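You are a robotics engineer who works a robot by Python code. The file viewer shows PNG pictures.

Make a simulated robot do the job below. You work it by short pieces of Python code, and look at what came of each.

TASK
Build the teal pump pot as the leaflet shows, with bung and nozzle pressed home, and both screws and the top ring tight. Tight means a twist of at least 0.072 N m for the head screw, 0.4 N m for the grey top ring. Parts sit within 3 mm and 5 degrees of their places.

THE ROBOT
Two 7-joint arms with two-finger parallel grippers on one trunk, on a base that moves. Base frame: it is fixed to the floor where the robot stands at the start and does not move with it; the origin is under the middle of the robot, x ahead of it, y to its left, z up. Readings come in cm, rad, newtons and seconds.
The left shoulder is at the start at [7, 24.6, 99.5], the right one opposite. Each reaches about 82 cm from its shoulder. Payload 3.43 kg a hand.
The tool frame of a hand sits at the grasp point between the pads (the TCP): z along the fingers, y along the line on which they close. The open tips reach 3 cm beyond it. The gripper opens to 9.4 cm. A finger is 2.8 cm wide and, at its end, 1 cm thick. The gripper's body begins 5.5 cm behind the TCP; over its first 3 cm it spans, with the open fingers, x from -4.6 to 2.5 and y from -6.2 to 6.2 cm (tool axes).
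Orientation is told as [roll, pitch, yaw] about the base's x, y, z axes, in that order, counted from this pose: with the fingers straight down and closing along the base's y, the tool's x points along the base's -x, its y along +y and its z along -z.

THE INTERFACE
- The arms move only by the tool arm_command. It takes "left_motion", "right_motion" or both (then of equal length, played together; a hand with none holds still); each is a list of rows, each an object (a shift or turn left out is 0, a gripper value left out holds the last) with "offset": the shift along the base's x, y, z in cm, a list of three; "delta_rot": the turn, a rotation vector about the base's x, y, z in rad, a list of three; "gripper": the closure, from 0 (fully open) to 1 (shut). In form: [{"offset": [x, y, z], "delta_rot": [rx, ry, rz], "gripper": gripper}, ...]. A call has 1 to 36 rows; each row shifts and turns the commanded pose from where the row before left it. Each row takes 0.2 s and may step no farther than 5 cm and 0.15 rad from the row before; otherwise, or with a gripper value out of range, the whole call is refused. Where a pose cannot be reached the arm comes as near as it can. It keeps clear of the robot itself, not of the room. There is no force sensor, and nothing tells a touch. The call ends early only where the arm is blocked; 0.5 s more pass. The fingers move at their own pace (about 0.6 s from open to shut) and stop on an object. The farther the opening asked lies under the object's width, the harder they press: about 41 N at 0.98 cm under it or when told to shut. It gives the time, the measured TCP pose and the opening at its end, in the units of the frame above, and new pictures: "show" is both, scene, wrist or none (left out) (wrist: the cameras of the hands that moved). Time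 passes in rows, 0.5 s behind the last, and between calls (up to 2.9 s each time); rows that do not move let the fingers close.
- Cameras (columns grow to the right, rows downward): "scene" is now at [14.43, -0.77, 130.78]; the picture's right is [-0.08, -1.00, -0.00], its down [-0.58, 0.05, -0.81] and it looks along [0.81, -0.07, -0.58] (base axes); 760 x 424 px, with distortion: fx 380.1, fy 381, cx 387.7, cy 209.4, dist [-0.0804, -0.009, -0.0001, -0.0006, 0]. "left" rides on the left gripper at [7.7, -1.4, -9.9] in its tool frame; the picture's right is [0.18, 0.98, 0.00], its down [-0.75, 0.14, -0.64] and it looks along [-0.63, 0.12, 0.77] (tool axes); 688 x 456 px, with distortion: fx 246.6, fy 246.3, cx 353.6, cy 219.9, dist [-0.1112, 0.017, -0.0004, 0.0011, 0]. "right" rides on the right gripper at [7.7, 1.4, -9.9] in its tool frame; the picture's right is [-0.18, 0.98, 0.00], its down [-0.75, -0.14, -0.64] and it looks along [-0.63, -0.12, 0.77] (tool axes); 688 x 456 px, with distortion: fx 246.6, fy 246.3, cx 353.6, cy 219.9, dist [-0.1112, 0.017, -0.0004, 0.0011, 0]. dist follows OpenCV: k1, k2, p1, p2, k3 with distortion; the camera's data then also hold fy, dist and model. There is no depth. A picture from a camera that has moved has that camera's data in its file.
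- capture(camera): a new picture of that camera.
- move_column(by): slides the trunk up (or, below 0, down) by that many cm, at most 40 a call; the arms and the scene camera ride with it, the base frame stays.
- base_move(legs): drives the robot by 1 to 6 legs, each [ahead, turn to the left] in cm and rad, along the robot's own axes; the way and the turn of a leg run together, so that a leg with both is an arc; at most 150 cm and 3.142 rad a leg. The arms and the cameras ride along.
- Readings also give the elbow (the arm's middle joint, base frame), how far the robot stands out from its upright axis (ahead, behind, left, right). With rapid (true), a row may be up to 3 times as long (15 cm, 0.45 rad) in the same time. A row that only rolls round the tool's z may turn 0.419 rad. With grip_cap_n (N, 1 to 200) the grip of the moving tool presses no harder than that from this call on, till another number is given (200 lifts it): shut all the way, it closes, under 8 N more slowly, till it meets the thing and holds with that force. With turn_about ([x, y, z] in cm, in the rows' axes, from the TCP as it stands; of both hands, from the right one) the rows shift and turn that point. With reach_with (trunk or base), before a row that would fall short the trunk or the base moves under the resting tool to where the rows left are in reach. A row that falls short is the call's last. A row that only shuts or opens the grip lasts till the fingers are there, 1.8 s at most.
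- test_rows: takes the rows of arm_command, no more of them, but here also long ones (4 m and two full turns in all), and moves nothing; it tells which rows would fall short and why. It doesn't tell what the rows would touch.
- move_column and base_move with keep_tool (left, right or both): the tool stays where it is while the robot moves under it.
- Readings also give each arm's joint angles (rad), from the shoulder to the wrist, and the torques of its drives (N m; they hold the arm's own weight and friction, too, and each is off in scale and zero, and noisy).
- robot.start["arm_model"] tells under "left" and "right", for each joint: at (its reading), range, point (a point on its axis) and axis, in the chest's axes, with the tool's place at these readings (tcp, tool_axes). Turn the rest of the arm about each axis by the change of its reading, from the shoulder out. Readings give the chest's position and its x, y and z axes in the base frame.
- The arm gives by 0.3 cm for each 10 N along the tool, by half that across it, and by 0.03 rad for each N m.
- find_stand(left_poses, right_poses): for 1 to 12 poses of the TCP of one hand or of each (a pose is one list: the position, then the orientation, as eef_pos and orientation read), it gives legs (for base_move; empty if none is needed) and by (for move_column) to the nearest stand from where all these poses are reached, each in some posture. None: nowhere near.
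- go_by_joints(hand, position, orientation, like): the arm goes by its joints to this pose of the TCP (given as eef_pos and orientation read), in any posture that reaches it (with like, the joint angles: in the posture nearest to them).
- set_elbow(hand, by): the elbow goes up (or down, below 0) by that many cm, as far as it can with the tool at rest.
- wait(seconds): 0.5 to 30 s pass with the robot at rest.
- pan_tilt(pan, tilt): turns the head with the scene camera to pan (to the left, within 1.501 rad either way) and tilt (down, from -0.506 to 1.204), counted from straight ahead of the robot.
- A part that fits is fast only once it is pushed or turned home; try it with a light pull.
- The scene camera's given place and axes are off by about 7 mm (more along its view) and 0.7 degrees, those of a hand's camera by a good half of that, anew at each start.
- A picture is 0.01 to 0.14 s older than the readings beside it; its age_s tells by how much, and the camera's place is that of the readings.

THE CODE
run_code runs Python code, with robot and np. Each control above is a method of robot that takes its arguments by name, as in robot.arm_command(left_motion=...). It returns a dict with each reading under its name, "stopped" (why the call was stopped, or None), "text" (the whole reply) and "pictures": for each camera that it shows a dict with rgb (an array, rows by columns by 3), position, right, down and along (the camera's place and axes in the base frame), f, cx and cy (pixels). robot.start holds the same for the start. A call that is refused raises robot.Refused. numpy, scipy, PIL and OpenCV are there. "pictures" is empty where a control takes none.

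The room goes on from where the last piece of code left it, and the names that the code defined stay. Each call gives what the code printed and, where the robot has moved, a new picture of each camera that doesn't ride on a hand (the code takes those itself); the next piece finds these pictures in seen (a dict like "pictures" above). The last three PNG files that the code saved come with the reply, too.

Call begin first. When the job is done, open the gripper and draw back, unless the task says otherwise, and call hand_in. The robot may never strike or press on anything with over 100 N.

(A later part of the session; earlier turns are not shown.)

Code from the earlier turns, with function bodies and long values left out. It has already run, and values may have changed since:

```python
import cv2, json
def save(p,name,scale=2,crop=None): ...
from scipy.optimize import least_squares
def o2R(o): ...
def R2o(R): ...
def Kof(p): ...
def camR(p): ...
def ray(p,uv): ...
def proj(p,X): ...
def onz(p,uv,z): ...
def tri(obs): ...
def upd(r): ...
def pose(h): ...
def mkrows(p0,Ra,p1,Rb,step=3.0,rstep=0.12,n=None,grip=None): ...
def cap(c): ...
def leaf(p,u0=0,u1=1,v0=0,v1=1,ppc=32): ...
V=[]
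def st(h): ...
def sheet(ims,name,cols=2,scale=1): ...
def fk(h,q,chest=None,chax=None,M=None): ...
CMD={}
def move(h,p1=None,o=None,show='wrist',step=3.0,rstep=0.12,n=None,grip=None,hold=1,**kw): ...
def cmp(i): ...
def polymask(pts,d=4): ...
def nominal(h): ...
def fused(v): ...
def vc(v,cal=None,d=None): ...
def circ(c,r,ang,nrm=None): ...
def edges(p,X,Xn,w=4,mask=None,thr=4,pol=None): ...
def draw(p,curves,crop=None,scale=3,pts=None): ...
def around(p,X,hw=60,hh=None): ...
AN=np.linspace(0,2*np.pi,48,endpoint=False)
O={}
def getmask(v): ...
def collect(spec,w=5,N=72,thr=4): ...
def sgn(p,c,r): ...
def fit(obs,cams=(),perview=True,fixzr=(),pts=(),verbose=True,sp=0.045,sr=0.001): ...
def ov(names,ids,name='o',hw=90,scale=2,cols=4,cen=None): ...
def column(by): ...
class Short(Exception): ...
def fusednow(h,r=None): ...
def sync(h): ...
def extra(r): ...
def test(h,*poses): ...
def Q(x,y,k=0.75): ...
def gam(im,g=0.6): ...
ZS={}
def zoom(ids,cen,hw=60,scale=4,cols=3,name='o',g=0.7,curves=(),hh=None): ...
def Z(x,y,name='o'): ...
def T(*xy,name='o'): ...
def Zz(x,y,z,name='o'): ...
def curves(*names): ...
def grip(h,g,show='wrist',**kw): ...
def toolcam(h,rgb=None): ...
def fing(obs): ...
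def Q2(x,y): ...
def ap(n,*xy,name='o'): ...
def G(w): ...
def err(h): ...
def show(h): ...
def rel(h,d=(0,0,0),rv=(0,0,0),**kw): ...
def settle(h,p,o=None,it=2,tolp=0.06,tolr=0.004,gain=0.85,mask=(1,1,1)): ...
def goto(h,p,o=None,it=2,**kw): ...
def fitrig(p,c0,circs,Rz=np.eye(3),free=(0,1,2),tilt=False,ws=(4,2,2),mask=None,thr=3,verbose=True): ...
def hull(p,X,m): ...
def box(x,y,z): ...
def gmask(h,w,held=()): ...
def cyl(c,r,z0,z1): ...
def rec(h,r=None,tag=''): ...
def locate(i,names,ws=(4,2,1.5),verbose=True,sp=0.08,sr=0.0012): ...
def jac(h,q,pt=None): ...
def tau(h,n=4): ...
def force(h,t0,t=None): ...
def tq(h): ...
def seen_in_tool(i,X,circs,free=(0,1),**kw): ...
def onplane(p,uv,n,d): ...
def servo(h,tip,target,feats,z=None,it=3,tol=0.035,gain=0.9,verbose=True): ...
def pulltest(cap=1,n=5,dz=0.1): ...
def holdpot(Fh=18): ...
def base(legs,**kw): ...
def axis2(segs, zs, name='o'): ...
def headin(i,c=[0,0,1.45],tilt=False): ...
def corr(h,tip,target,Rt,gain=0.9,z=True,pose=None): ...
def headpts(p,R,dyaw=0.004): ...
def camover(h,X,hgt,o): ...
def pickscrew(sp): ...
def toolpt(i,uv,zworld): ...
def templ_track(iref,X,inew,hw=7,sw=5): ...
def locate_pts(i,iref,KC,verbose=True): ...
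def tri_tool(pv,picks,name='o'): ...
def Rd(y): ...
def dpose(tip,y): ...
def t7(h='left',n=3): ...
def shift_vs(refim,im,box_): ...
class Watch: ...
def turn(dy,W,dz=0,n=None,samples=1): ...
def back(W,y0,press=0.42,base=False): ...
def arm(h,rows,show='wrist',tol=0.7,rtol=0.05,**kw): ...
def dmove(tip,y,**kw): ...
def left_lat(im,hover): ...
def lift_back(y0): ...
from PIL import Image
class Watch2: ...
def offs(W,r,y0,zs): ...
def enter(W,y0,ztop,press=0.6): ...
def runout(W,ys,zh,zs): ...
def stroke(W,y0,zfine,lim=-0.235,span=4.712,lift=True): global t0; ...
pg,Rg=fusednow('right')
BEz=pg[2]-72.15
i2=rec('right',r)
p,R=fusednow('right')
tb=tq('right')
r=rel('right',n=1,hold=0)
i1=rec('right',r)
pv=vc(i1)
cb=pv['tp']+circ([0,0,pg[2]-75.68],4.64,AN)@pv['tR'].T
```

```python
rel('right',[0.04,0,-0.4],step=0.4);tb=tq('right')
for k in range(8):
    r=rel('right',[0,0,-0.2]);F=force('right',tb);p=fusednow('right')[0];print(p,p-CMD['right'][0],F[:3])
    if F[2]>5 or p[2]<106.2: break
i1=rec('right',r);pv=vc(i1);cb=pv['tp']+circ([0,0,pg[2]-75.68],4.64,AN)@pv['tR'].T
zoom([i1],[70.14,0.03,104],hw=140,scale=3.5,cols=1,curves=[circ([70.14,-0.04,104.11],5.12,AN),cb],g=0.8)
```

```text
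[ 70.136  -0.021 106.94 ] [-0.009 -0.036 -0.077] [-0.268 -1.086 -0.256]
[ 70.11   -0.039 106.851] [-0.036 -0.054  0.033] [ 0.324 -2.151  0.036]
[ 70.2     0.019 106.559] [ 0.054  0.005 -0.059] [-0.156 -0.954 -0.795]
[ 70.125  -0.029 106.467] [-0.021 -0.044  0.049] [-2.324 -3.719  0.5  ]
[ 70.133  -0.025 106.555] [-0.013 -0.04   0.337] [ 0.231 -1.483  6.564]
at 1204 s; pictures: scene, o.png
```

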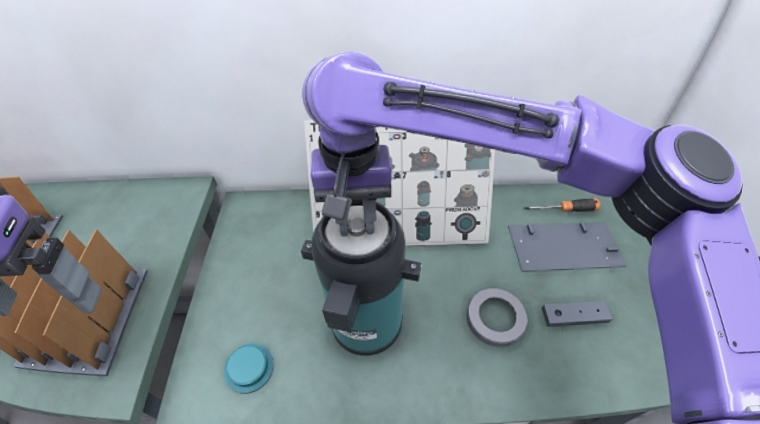

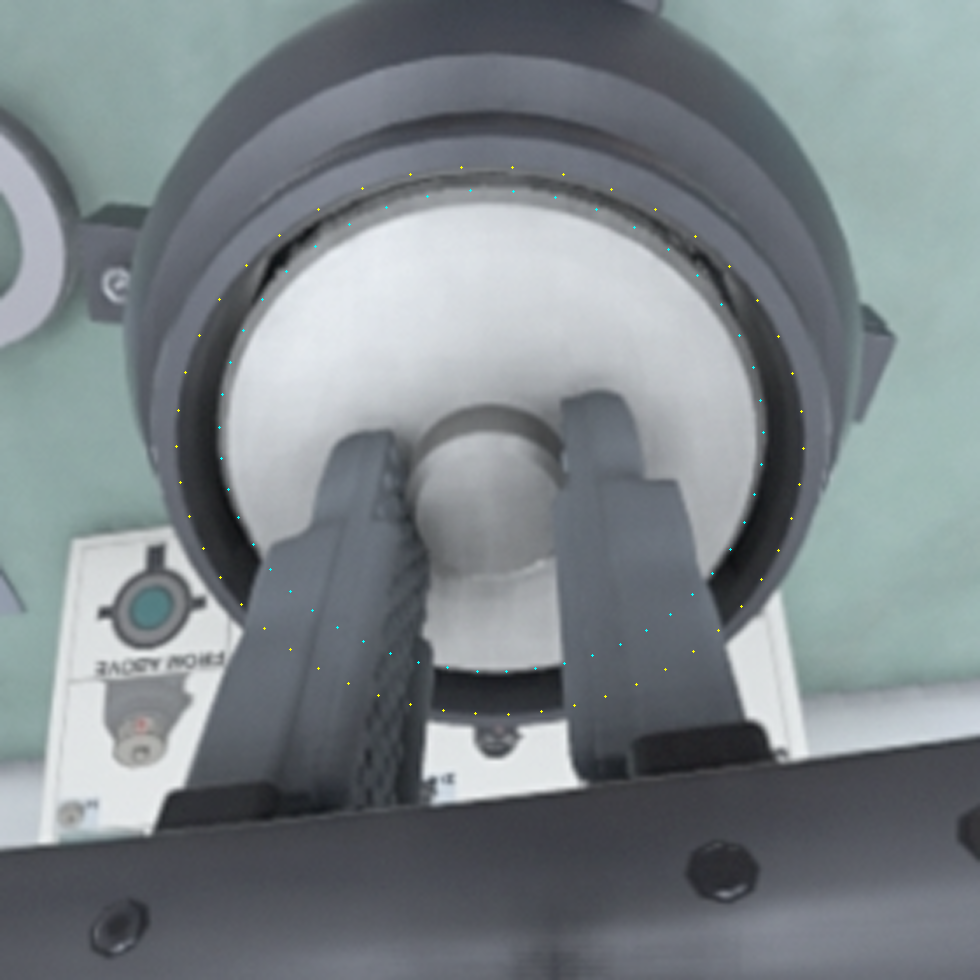

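```python
rel('right',[0,0,0.2])
r=arm('right',[{'gripper':G(3.0)},{'offset':[0,0,0]},{'gripper':G(4.6)},{'offset':[0,0,0]},{'offset':[0,0,0]}],grip_cap_n=200);print(r['right_grip_width'])
rel('right',[0,0,3],step=1,hold=0);r=move('right',[71.5,0,112.5],grip=0.0);r=rel('right',n=1,hold=0);i1=rec('right',r)
zoom([i1],[70.14,0.03,104],hw=130,scale=3.5,cols=1,curves=[circ([70.14,-0.04,104.11],5.12,AN),circ([70.14,-0.04,103.33],4.64,AN),circ([70.14,-0.04,104.41],1.37,AN)],g=1.0)
move('right',[68,-27,112],hold=0)
test('left',([62.4,23.55,95],[0,0,0]),([62.4,23.55,76],[0,0,0]))
```

```text
4.61
5 every row is in reach
at 1211 s; pictures: scene, o.png
```

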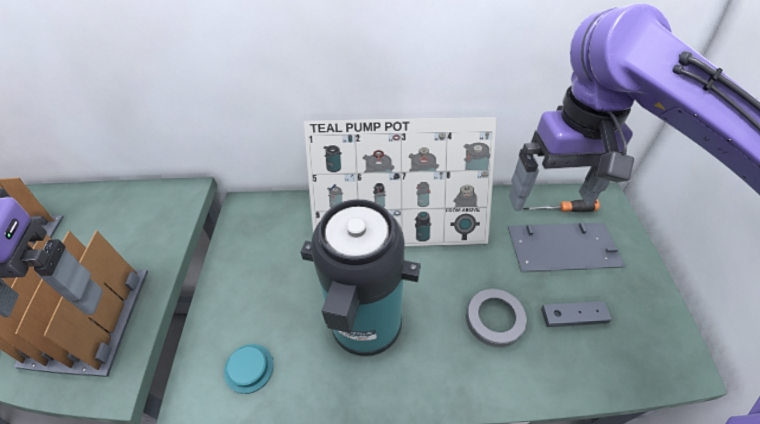

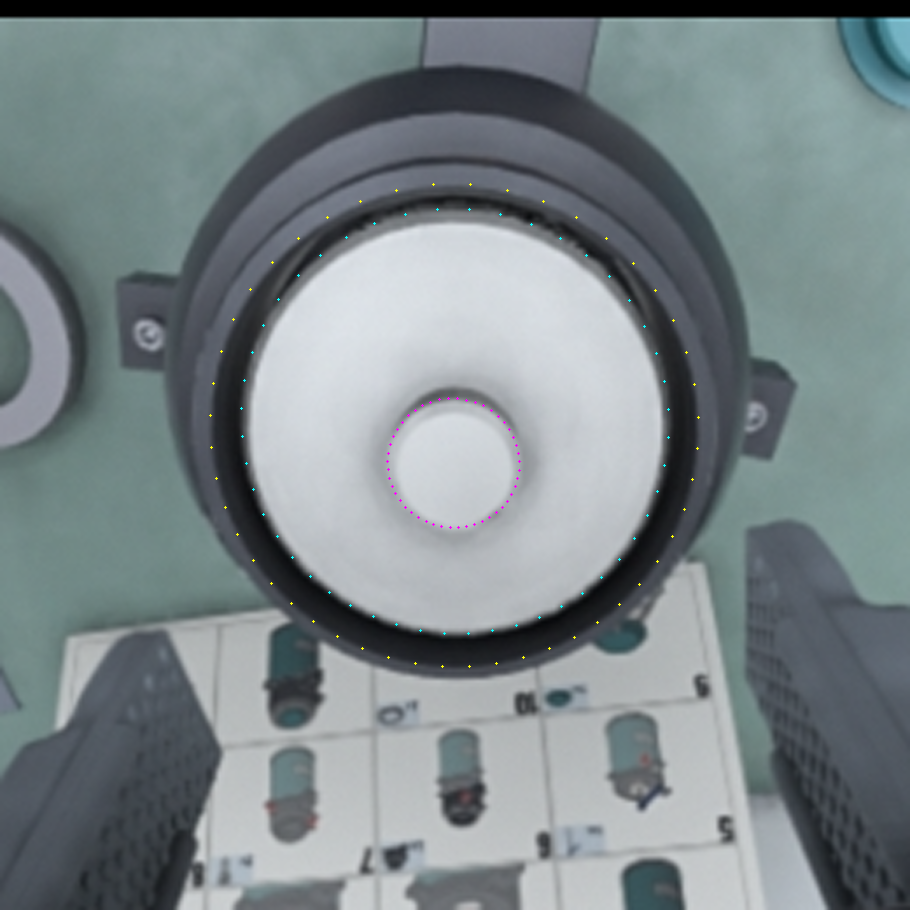

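```python
move('left',[62.4,25,100],[0,0,0],hold=0)
r=goto('left',[64,23.55,83],[0,0,0]);r=rel('left',n=1,hold=0);i1=rec('left',r)
r=goto('left',[62.42,23.55,78.5],[0,0,0],step=1.5);r=rel('left',n=1,hold=0);i2=rec('left',r);st('left')
c=O['bt']['c'];cv=[circ([*c,72.65],4.83,AN),circ([*c,74.1],3.4,AN),circ([*c,72.65],3.7,AN)]
zoom([i1,i2],[*c,73],hw=90,scale=3.8,cols=2,curves=cv,g=0.9)
```

```text
left [62.36, 23.49, 78.49] [-0.002, 0.003, 0.001] w 9.4 q [1.676, 0.935, 0.838, 2.005, -1.506, -1.126, 1.429] t 1217.5 [("left joints allow a turn about the tool's z of", [4.363, -1.571])]
at 1218 s; pictures: scene, o.png
```

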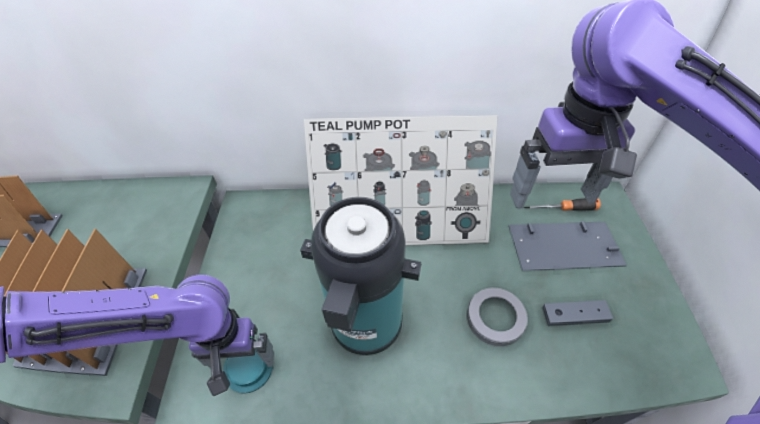

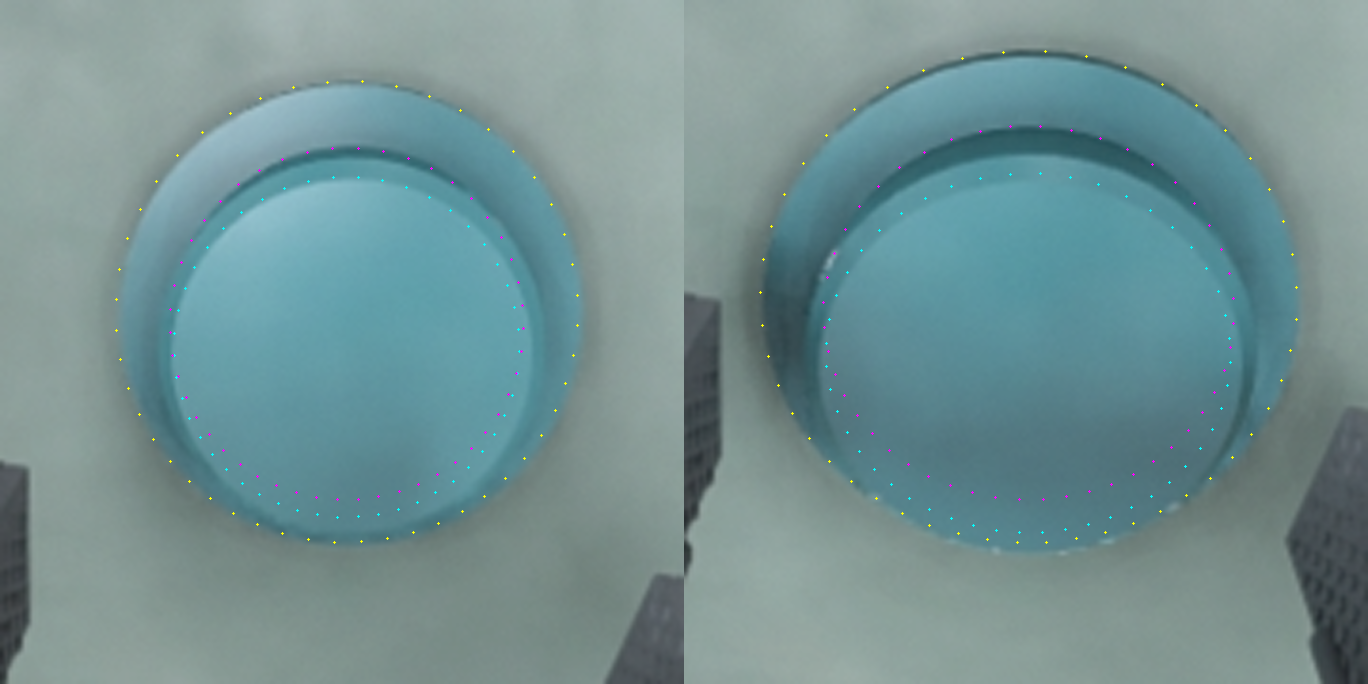

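```python
def fitc(picks,z0,r0,c):
    U=[(i,np.array(u)) for i,u in picks]
    def res(x):
        o=[]
        for i,u in U:
            X=onz(vc(i),u,x[0]);o.append(np.linalg.norm(X[:2]-c)-x[1])
        return o
    s=least_squares(res,[z0,r0]);return s.x,np.round(s.fun,2)
cr,sc_,_,W_,H_=ZS['o']
def pk(x,y):
    k=int(x//W_);i,b=cr[k];return i,(b[0]+(x-k*W_+0.5)/sc_-0.5,b[1]+(y+0.5)/sc_-0.5)
c=np.array(O['bt']['c'])+[0,0.04]
print('flange top',fitc([pk(1030,57),pk(762,300),pk(1300,310),pk(117,315),pk(584,315),pk(350,84)],72.6,4.8,c))
print('chamfer low',fitc([pk(1030,154),pk(807,345),pk(1254,350),pk(158,350),pk(545,350),pk(350,158),pk(1030,553)],74,3.8,c))
print('top',fitc([pk(1030,181),pk(820,360),pk(1243,360),pk(170,350),pk(532,350),pk(350,178)],74.3,3.5,c))
print('junction',[np.linalg.norm(onz(vc(i),u,72.55)[:2]-c) for i,u in (pk(1030,127),pk(350,146))])
```

```text
flange top (array([72.935,  4.803]), array([-0.  , -0.03, -0.01, -0.02,  0.07,  0.  ]))
chamfer low (array([74.302,  3.746]), array([-0.  , -0.03, -0.02, -0.03,  0.09, -0.  , -0.  ]))
top (array([74.656,  3.468]), array([-0.  , -0.03,  0.01, -0.04,  0.05,  0.  ]))
junction [np.float64(3.6608323157665708), np.float64(3.716150718135396)]
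at 1218 s; pictures: none, as the robot has not moved
```

```python
r=goto('left',[62.42,23.6,76.2],[0,0,0],step=0.8);st('left')
r=arm('left',[{'gripper':G(8.2)},{'offset':[0,0,0]},{'gripper':1.0}]+[{'offset':[0,0,0]}]*8,grip_cap_n=20);i1=rec('left',r);print(r['left_grip_width'])
pgb,Rgb=fusednow('left');BTz=pgb[2]-72.15;print(pgb,BTz)
r=rel('left',[0,0,5],step=1.0);i2=rec('left',r);st('left')
Image.fromarray(np.hstack([cv2.resize(V[k]['rgb'][50:310,220:480],None,fx=2.5,fy=2.5,interpolation=cv2.INTER_CUBIC) for k in (i1,i2)])).save('z.png')
```

```text
left [62.38, 23.59, 76.21] [-0.001, 0.005, 0.001] w 9.4 q [1.627, 0.902, 0.826, 1.958, -1.552, -1.07, 1.424] t 1218.7 [("left joints allow a turn about the tool's z of", [4.363, -1.571])]
7.46
[62.436 23.643 76.259] 4.109344469671541
left [62.46, 23.65, 81.16] [-0.002, 0.005, 0.001] w 7.46 q [1.761, 0.974, 0.833, 2.063, -1.438, -1.187, 1.431] t 1223.5 [("left joints allow a turn about the tool's z of", [4.363, -1.571])]
at 1223 s; pictures: scene, z.png
```

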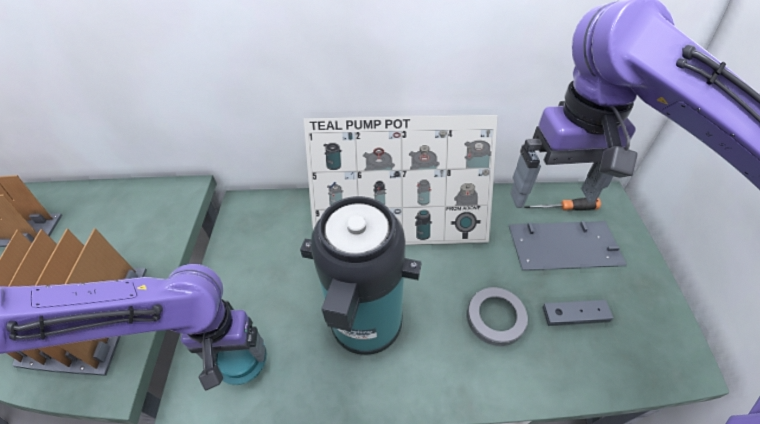

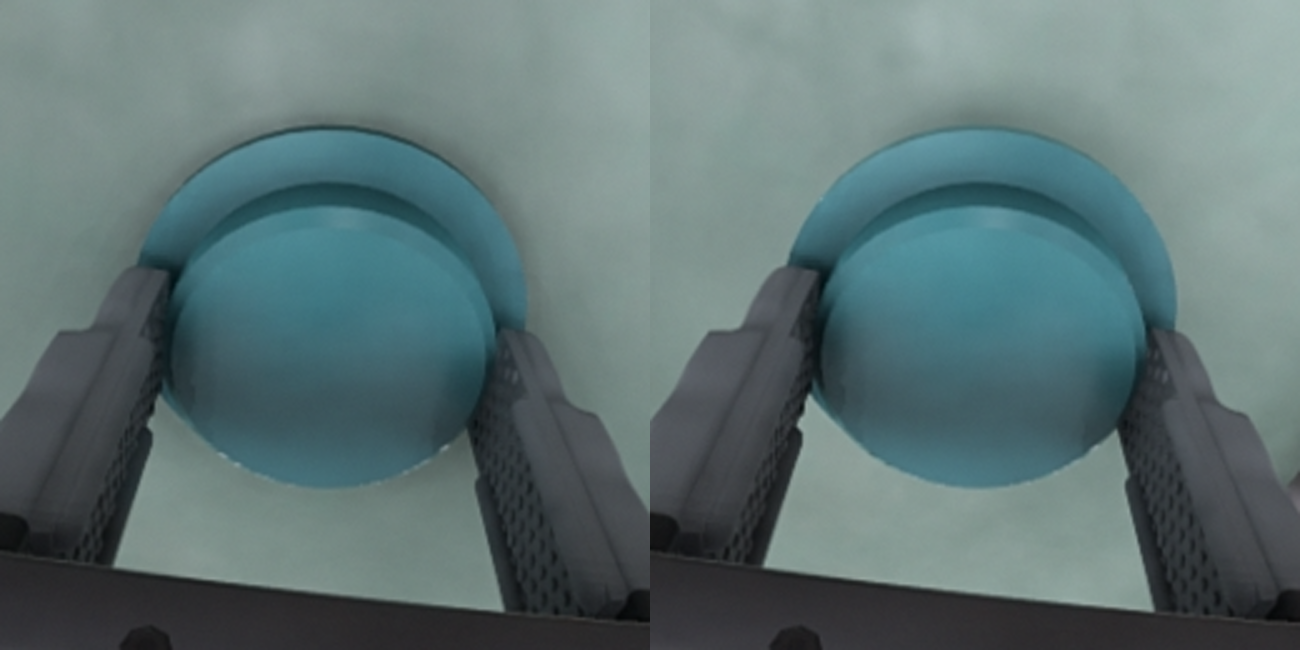

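```python
move('left',[62.4,23.6,100],step=3,hold=0);move('left',[65,20,113],step=3,hold=0)
r=goto('left',[70.14,-0.04,111.5],[0,0,0],step=2.5);r=rel('left',n=1,hold=0);i1=rec('left',r);st('left')
test('right',([71,-16,104.5],[0,-0.9,1.45]))
r=move('right',[69,-16,104.5],[0,-0.9,1.45]);i2=rec('right',r)
pv=vc(i1);cb=pv['tp']+circ([0,0,BTz-0.45],4.82,AN)@pv['tR'].T
zoom([i1,i2],[70.14,-0.04,105],hw=115,scale=3,cols=2,curves=[circ([70.14,-0.04,104.11],5.12,AN),cb],g=0.8)
```

```text
left [70.13, -0.1, 111.47] [-0.001, 0.005, 0.001] w 7.46 q [2.213, 0.229, 1.176, 1.499, -0.4, -1.717, 1.623] t 1230.0 [("left joints allow a turn about the tool's z of", [5.411, -2.094])]
5 every row is in reach
at 1233 s; pictures: scene, o.png
```

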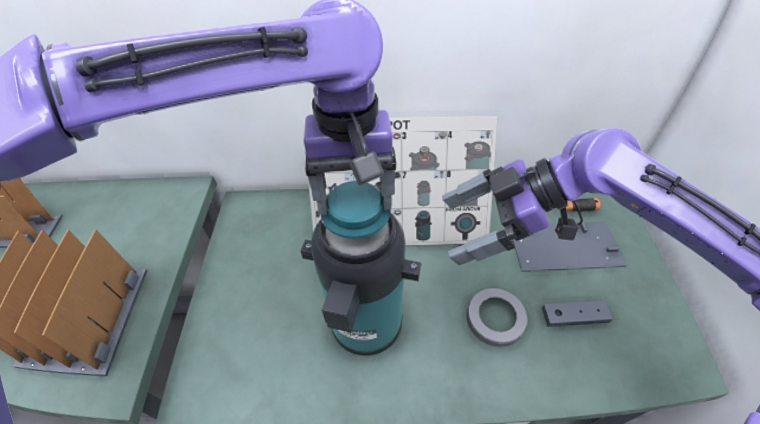

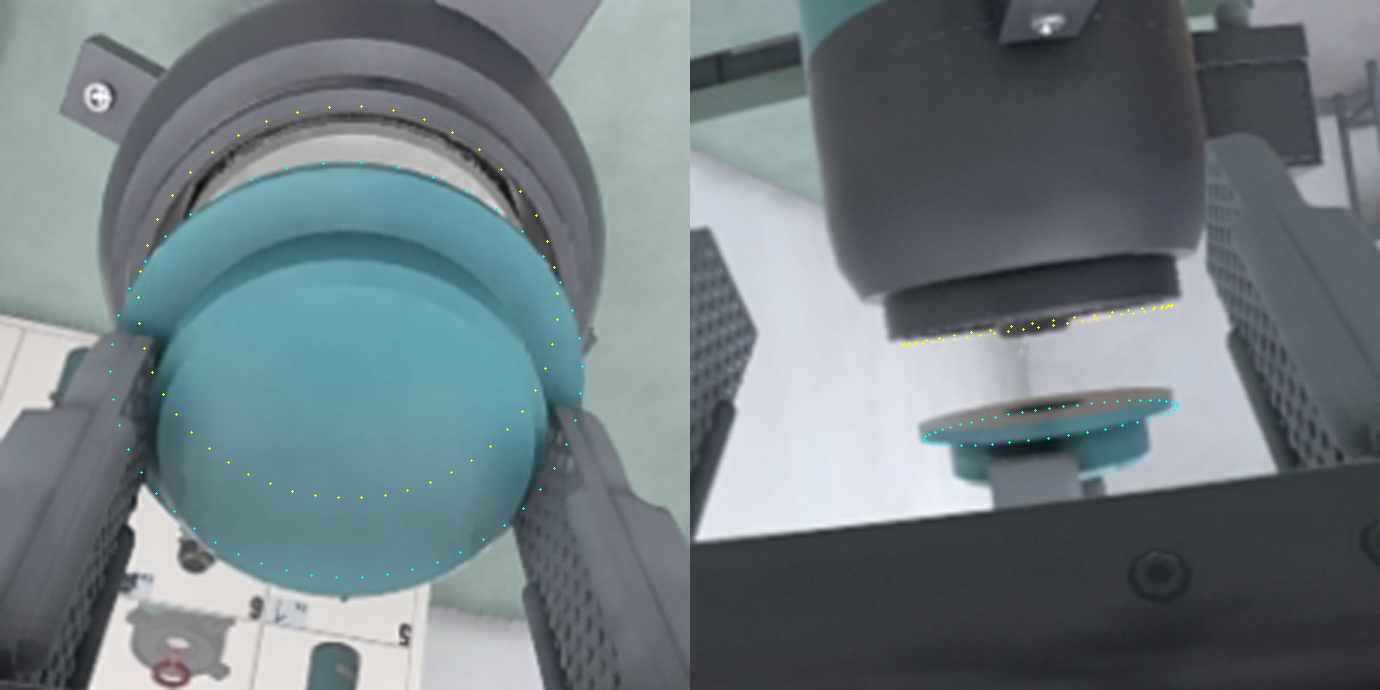

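```python
r=goto('left',[70.14,-0.04,109.0],[0,0,0],step=1.0);r=rel('left',n=1,hold=0);i1=rec('left',r);st('left')
r=rel('right',n=1,hold=0);i2=rec('right',r)
pv=vc(i1);cb=pv['tp']+circ([0,0,BTz-0.45],4.82,AN)@pv['tR'].T;print(pv['tp'],R2o(pv['tR']))
cv=[circ([70.14,-0.04,104.11],5.12,AN),cb,circ([70.14,-0.04,102.7],6.15,AN)]
zoom([i1],[70.14,-0.04,105],hw=125,hh=115,scale=4.5,cols=1,curves=cv,g=0.8)
zoom([i2],[70.14,-0.04,105],hw=70,hh=35,scale=9,cols=1,curves=cv,g=0.8,name='o2')
```

```text
left [70.23, -0.14, 109.09] [-0.001, 0.005, 0.001] w 7.46 q [2.178, 0.234, 1.161, 1.532, -0.461, -1.656, 1.616] t 1234.8 [("left joints allow a turn about the tool's z of", [5.411, -2.094])]
[ 70.146  -0.034 109.047] [-0.001  0.003  0.002]
at 1235 s; pictures: scene, o.png, o2.png
```

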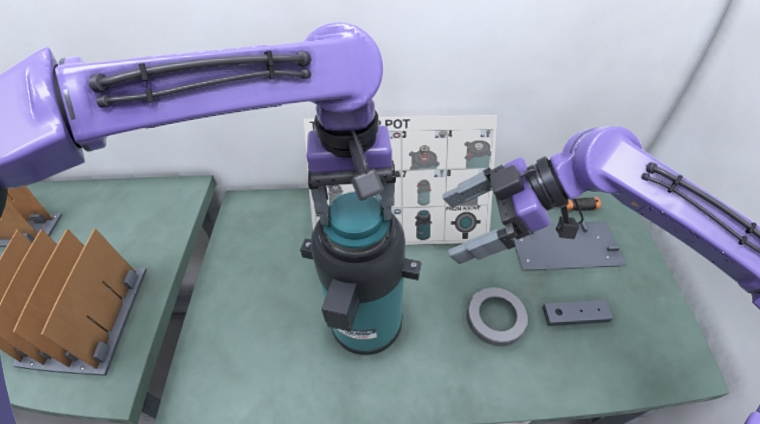

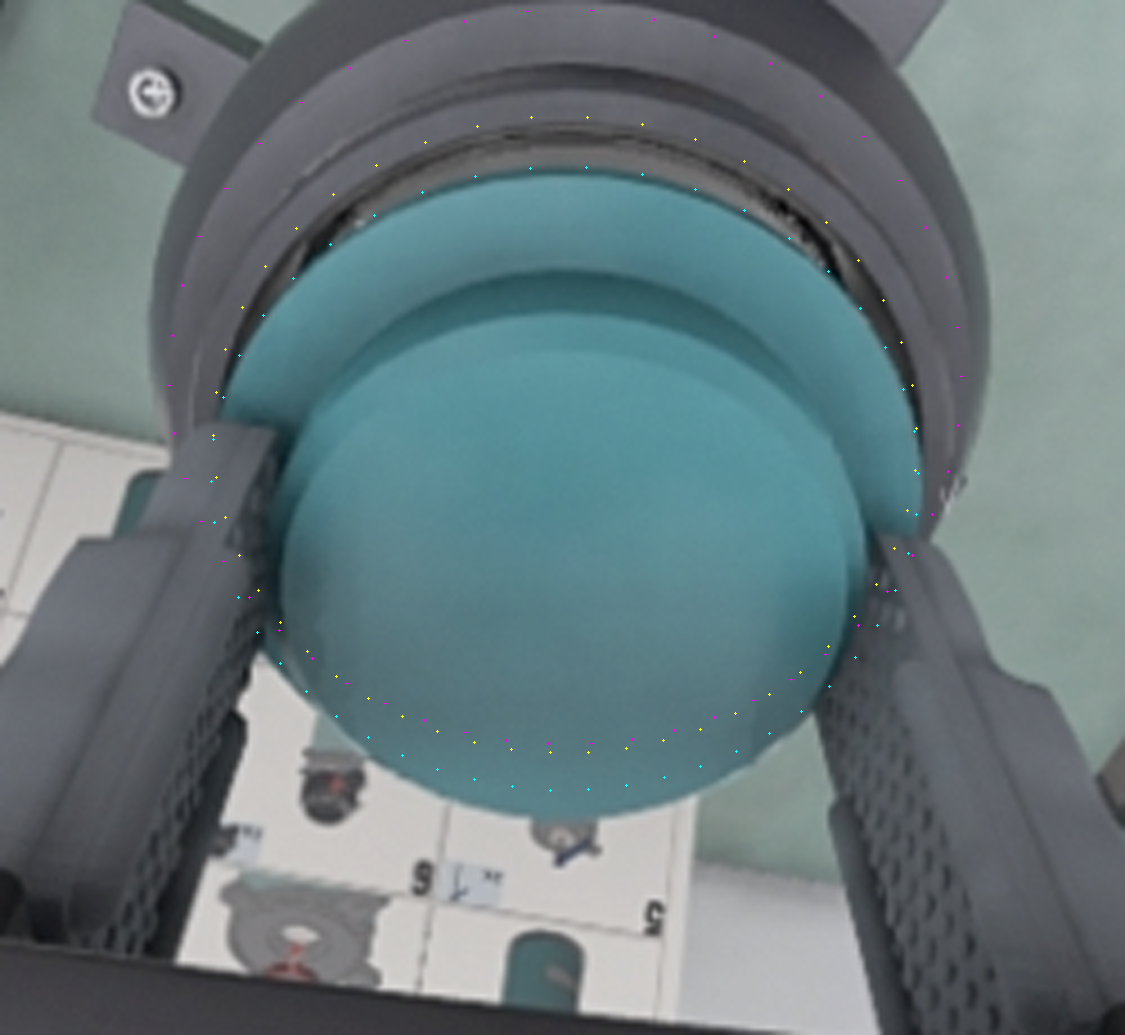

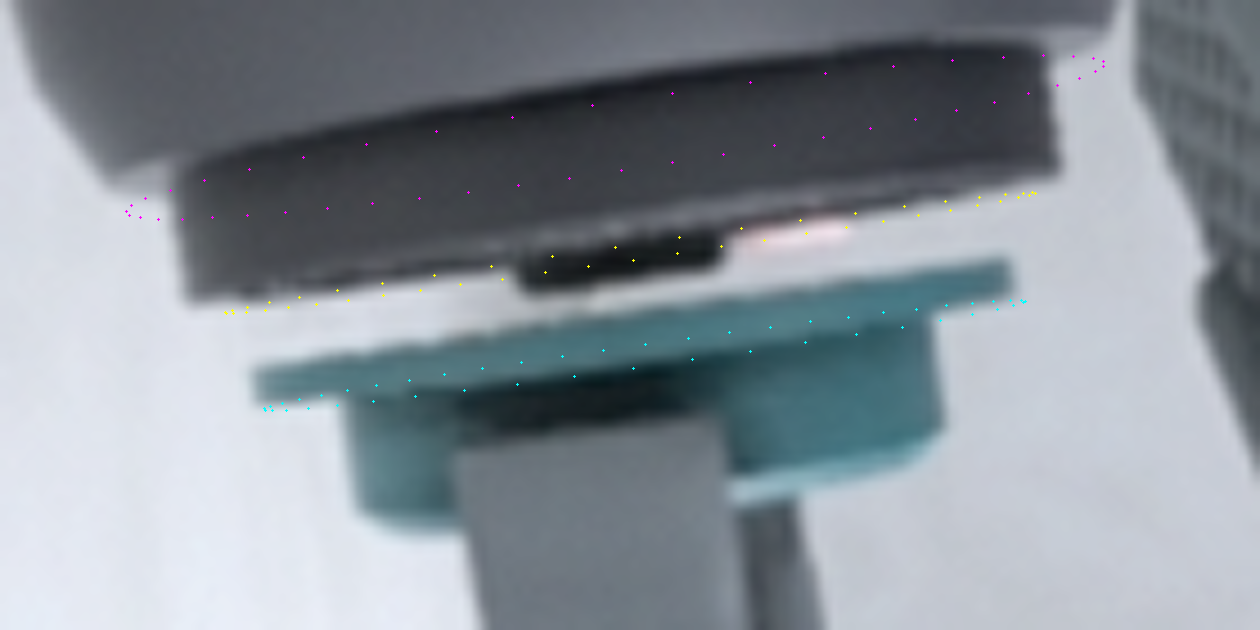

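```python
rel('left',[0,0,-0.2]);tb=tq('left')
for k in range(10):
    r=rel('left',[0,0,-0.25]);F=force('left',tb);p=fusednow('left')[0];print(p,p-CMD['left'][0],F[:3])
    if F[2]>5 or p[2]<107.1: break
i1=rec('left',r);r=rel('right',n=1,hold=0);i2=rec('right',r)
pv=vc(i1);cb=pv['tp']+circ([0,0,BTz-0.45],4.82,AN)@pv['tR'].T
cv=[circ([70.14,-0.04,104.11],5.12,AN),cb]
zoom([i1],[70.14,-0.04,105],hw=135,hh=125,scale=3.5,cols=1,curves=cv,g=0.8)
zoom([i2],[70.14,-0.04,105],hw=70,hh=35,scale=9,cols=1,curves=cv,g=0.8,name='o2')
```

```text
[ 70.109  -0.064 108.588] [-0.031 -0.024  0.038] [ 0.455 -1.898 -0.054]
[ 70.113  -0.023 108.264] [-0.027  0.017 -0.036] [ 0.095 -0.095  0.06 ]
[ 70.123  -0.095 107.999] [-0.017 -0.055 -0.051] [ 0.247 -0.166 -0.083]
[ 70.052   0.025 107.747] [-0.088  0.065 -0.053] [ 1.231 -1.874 -1.527]
[ 70.15   -0.012 107.498] [ 0.01   0.028 -0.052] [ 0.508 -0.325 -0.27 ]
[ 70.027  -0.01  107.435] [-0.113  0.03   0.135] [-2.     1.294  2.658]
[ 70.005  -0.01  107.438] [-0.135  0.03   0.388] [-0.212  1.345  8.286]
at 1240 s; pictures: scene, o.png, o2.png
```

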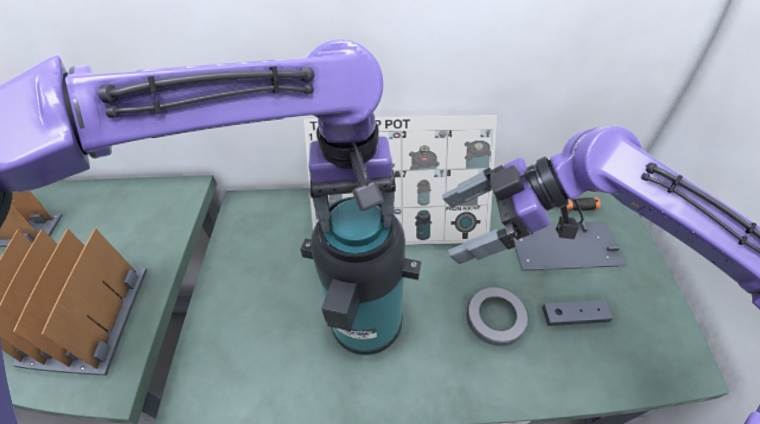

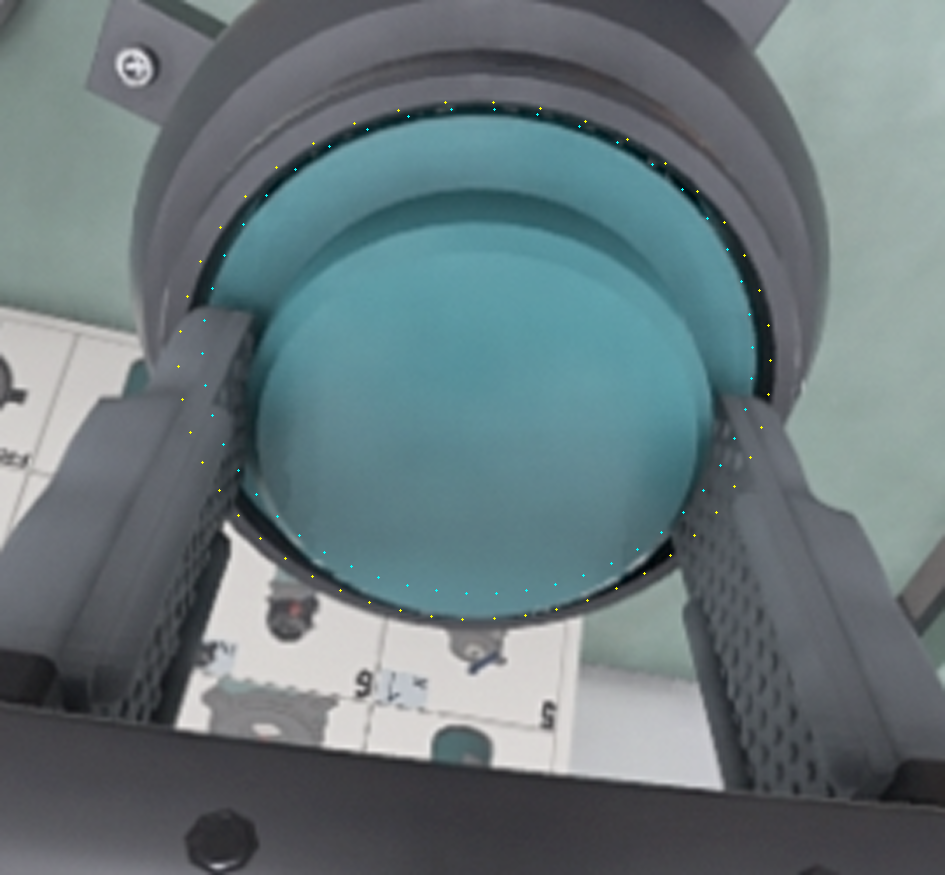

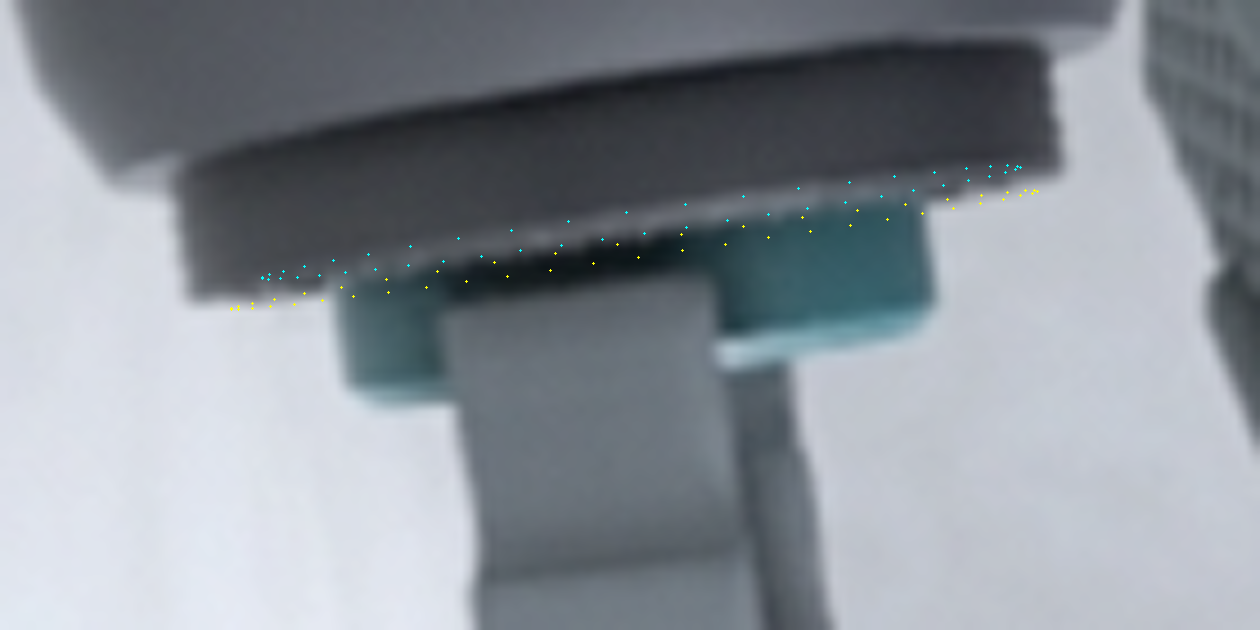

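```python
rel('left',[0,0,0.3])
r=arm('left',[{'gripper':G(7.9)},{'offset':[0,0,0]},{'gripper':G(8.8)},{'offset':[0,0,0]},{'offset':[0,0,0]}],grip_cap_n=200);print(r['left_grip_width'])
rel('left',[0,0,3],step=1,hold=0);r=move('left',[71.5,0,113.5],grip=0.0);r=rel('left',n=1,hold=0);iBt=rec('left',r)
r=rel('right',n=1,hold=0);iBs=rec('right',r)
move('left',[66,22,112],hold=0)
move('right',[67,-26,104],[0,-0.3,0.6],hold=0)
c=np.array(O['gr']['c'])
r=goto('right',[c[0]+1,c[1],84],[0,0,0],grip=G(3.5));r=rel('right',n=1,hold=0);i1=rec('right',r)
r=goto('right',[c[0],c[1],79],[0,0,0],step=1.5);r=rel('right',n=1,hold=0);i2=rec('right',r)
r=goto('right',[c[0]-5,c[1],79],[0,-0.2,0],step=1.5);r=rel('right',n=1,hold=0);i3=rec('right',r)
zoom([i1,i2,i3,iBt],[[*c,74]]*3+[[70.14,0,105]],hw=125,hh=110,scale=2.8,cols=2,curves=curves('gr'),g=0.8)
```

```text
8.77
at 1258 s; pictures: scene, o.png
```

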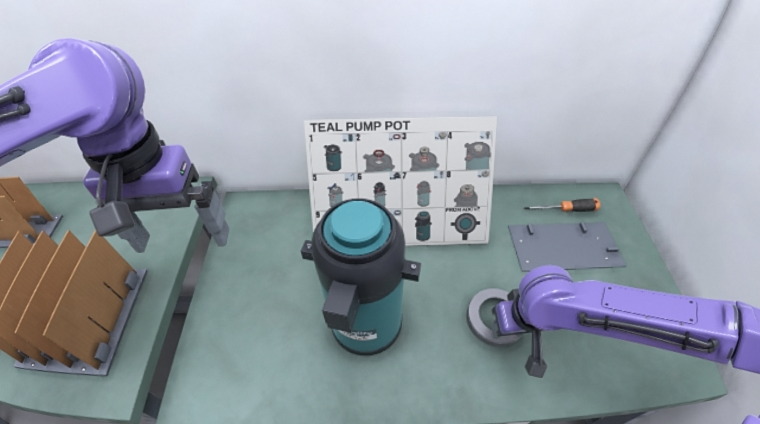

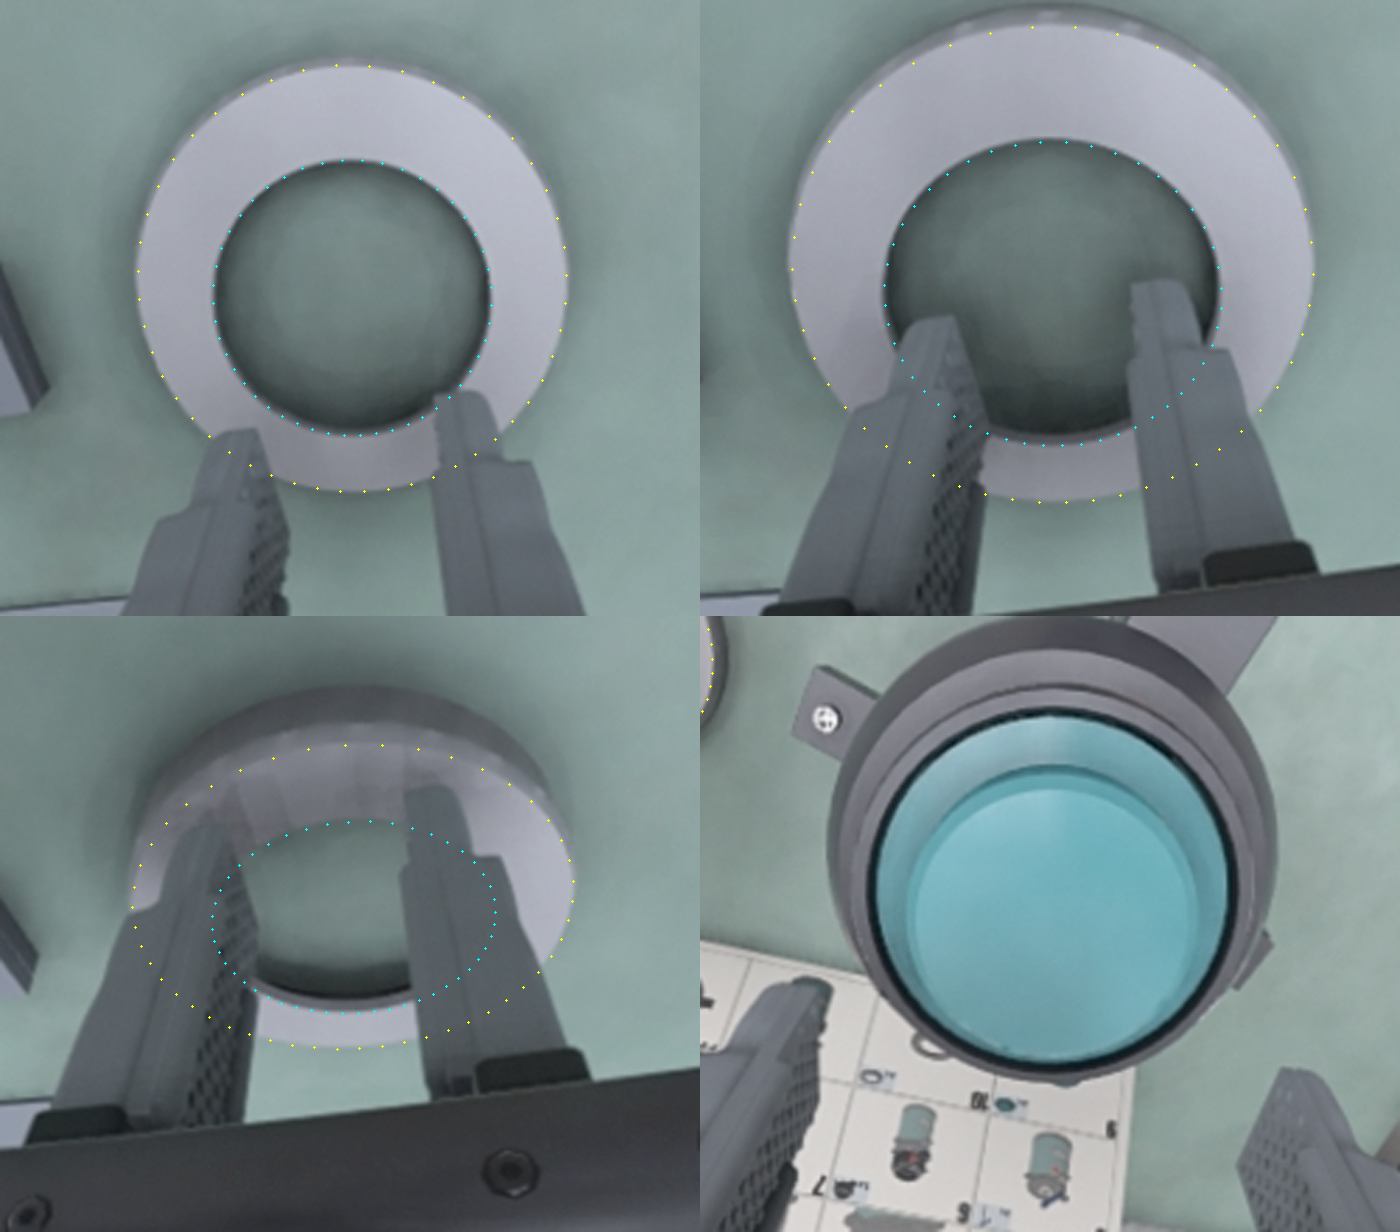

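```python
def rr(x,y,z): i,u=Z(x,y);return round(float(np.linalg.norm(onz(vc(i),u,z)[:2]-c)),2)
print('bottom edge r',rr(355,686,72.15),rr(1050,4,72.15))
for z in (73.7,73.9,74.0): print('chamfer low',z,rr(355,722,z),rr(135,275,z),rr(569,275,z),rr(788,265,z),rr(1315,265,z))
for z in (73.5,73.6,73.7,73.8,74.18): print('plate bottom',z,rr(350,998,z),'top',rr(350,1011,z))
pv=vc(iBs)
zoom([iBs],[70.14,-0.04,104],hw=75,hh=35,scale=9,cols=1,g=0.8)
def side(x,y):
    i,u=Z(x,y);p=vc(i);n=np.array([70.14,-0.04,0])-p['position']*[1,1,0];n/=np.linalg.norm(n);X=onplane(p,u,n,n@[70.14,-0.04,0]);return np.round([np.linalg.norm(X[:2]-[70.14,-0.04]),X[2]],2)
```

```text
bottom edge r 6.25 6.2
chamfer low 73.7 6.25 6.23 6.21 6.28 6.21
chamfer low 73.9 6.38 6.17 6.16 6.21 6.15
chamfer low 74.0 6.44 6.14 6.14 6.18 6.12
plate bottom 73.5 4.01 top 4.75
plate bottom 73.6 3.87 top 4.61
plate bottom 73.7 3.73 top 4.47
plate bottom 73.8 3.6 top 4.32
plate bottom 74.18 3.08 top 3.79
at 1258 s; pictures: o.png
```

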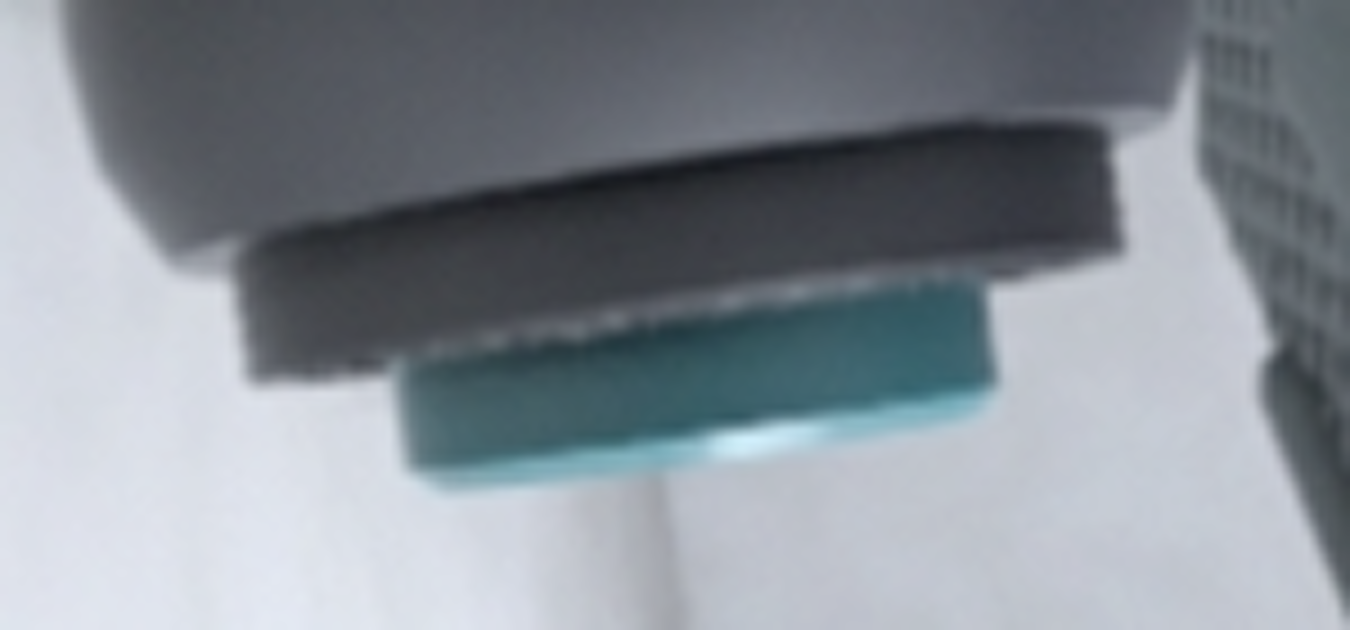

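```python
move('right',[c[0],c[1],79],[0,0,0],step=1.5,hold=0,grip=G(4.2))
r=goto('right',[c[0],c[1],76.5],[0,0,0],step=0.8);st('right');print(fusednow('right')[0])
for w in (4.8,5.3,5.8,6.4):
    r=arm('right',[{'gripper':G(w)},{'offset':[0,0,0]},{'offset':[0,0,0]}]);print(w,r['right_grip_width'])
i1=rec('right',r);pgr,Rgr=fusednow('right');print(pgr)
r=rel('right',[0,0,1.0],step=0.3,hold=3);i2=rec('right',r);print(r['right_grip_width'])
Image.fromarray(np.hstack([cv2.resize(V[k]['rgb'][20:300,205:485],None,fx=2.5,fy=2.5,interpolation=cv2.INTER_CUBIC) for k in (i1,i2)])).save('z.png')
```

```text
right [67.91, -27.32, 76.47] [0.001, 0.0, 0.001] w 4.16 q [1.082, 1.012, 1.539, 1.749, -1.524, -1.401, 1.208] t 1260.7 [("right joints allow a turn about the tool's z of", [1.745, -4.189])]
[ 67.864 -27.304  76.463]
4.8 4.77
5.3 5.27
5.8 5.58
6.4 5.73
[ 67.775 -27.307  76.489]
5.73
at 1271 s; pictures: scene, z.png
```

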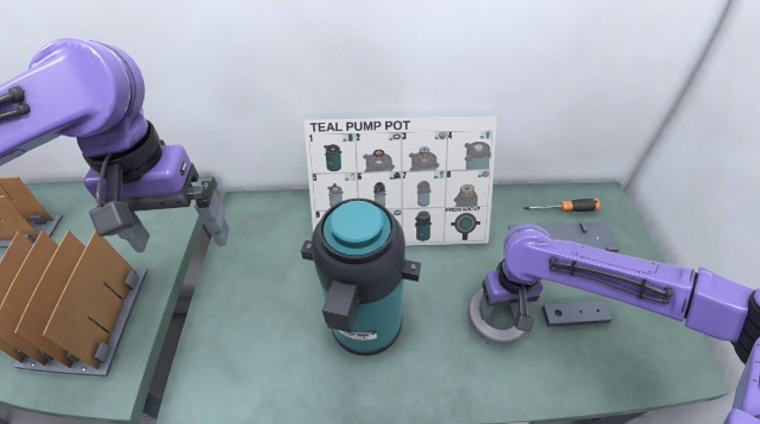

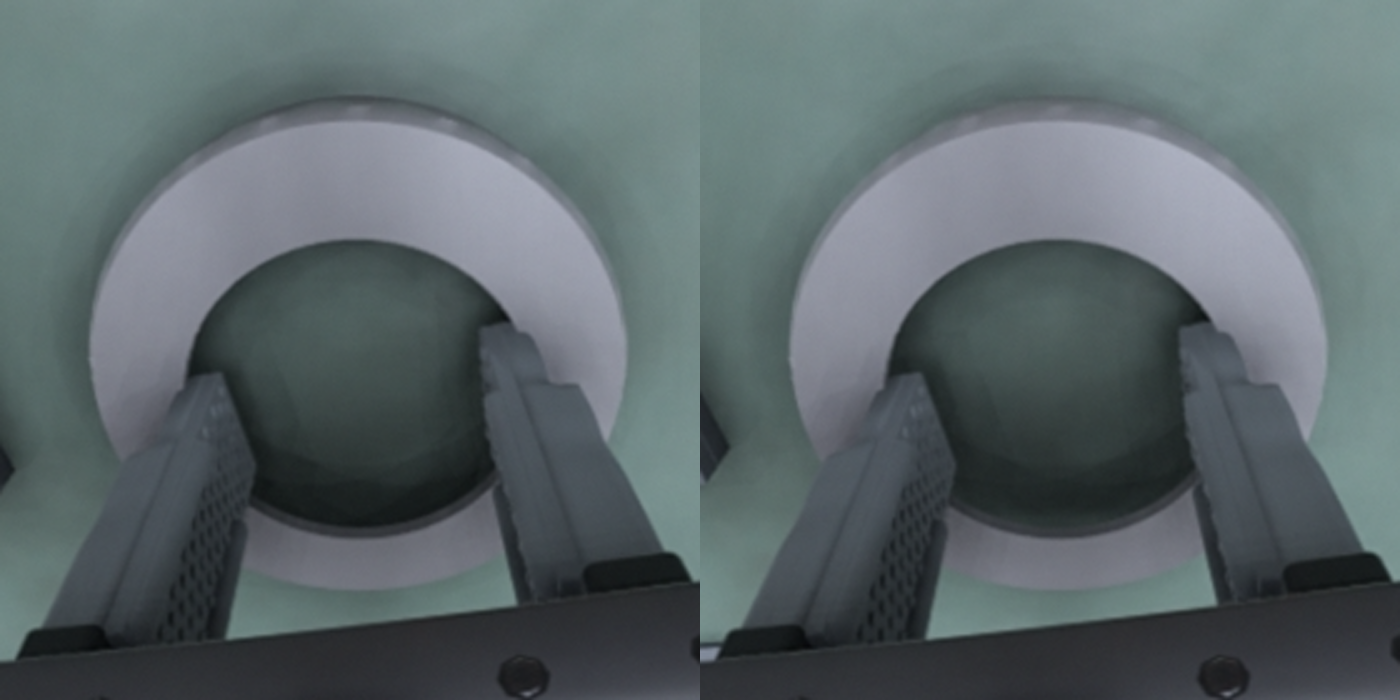

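```python
upd(robot.wait(seconds=8));rel('right',[0,0,1.5],n=1,hold=0);r=rel('right',[0,0,-1.5],n=1);i3=rec('right',r);print(r['right_grip_width'])
for box in ((310,50,390,78),(310,105,390,128),(325,222,375,262)): print(shift_vs(V[i1]['rgb'],V[i2]['rgb'],box),shift_vs(V[i2]['rgb'],V[i3]['rgb'],box))
RZ=pgr[2]-74.18;tl=toolcam('right')
p=dict(tl);p['rgb']=V[i3]['rgb'];Image.fromarray(draw(p,[circ([0,0,RZ],6.02,AN),circ([0,0,RZ],3.92,AN)],(205,20,485,300),3.5)).save('z.png')
test('right',([67.87,-27.2,112],[0,0,0]),([70.14,-0.04,112],[0,0,0]),([70.14,-0.04,108.5],[0,0,0]))
test('left',([69,16,104.5],[0,-0.9,-1.45]))
```

```text
5.73
[ 0.    -0.125] [-0.125  0.   ]
[0. 0.] [-0.125  0.   ]
[-0.125  0.125] [-0.125  0.   ]
7 every row is in reach
5 every row is in reach
at 1283 s; pictures: scene, z.png
```

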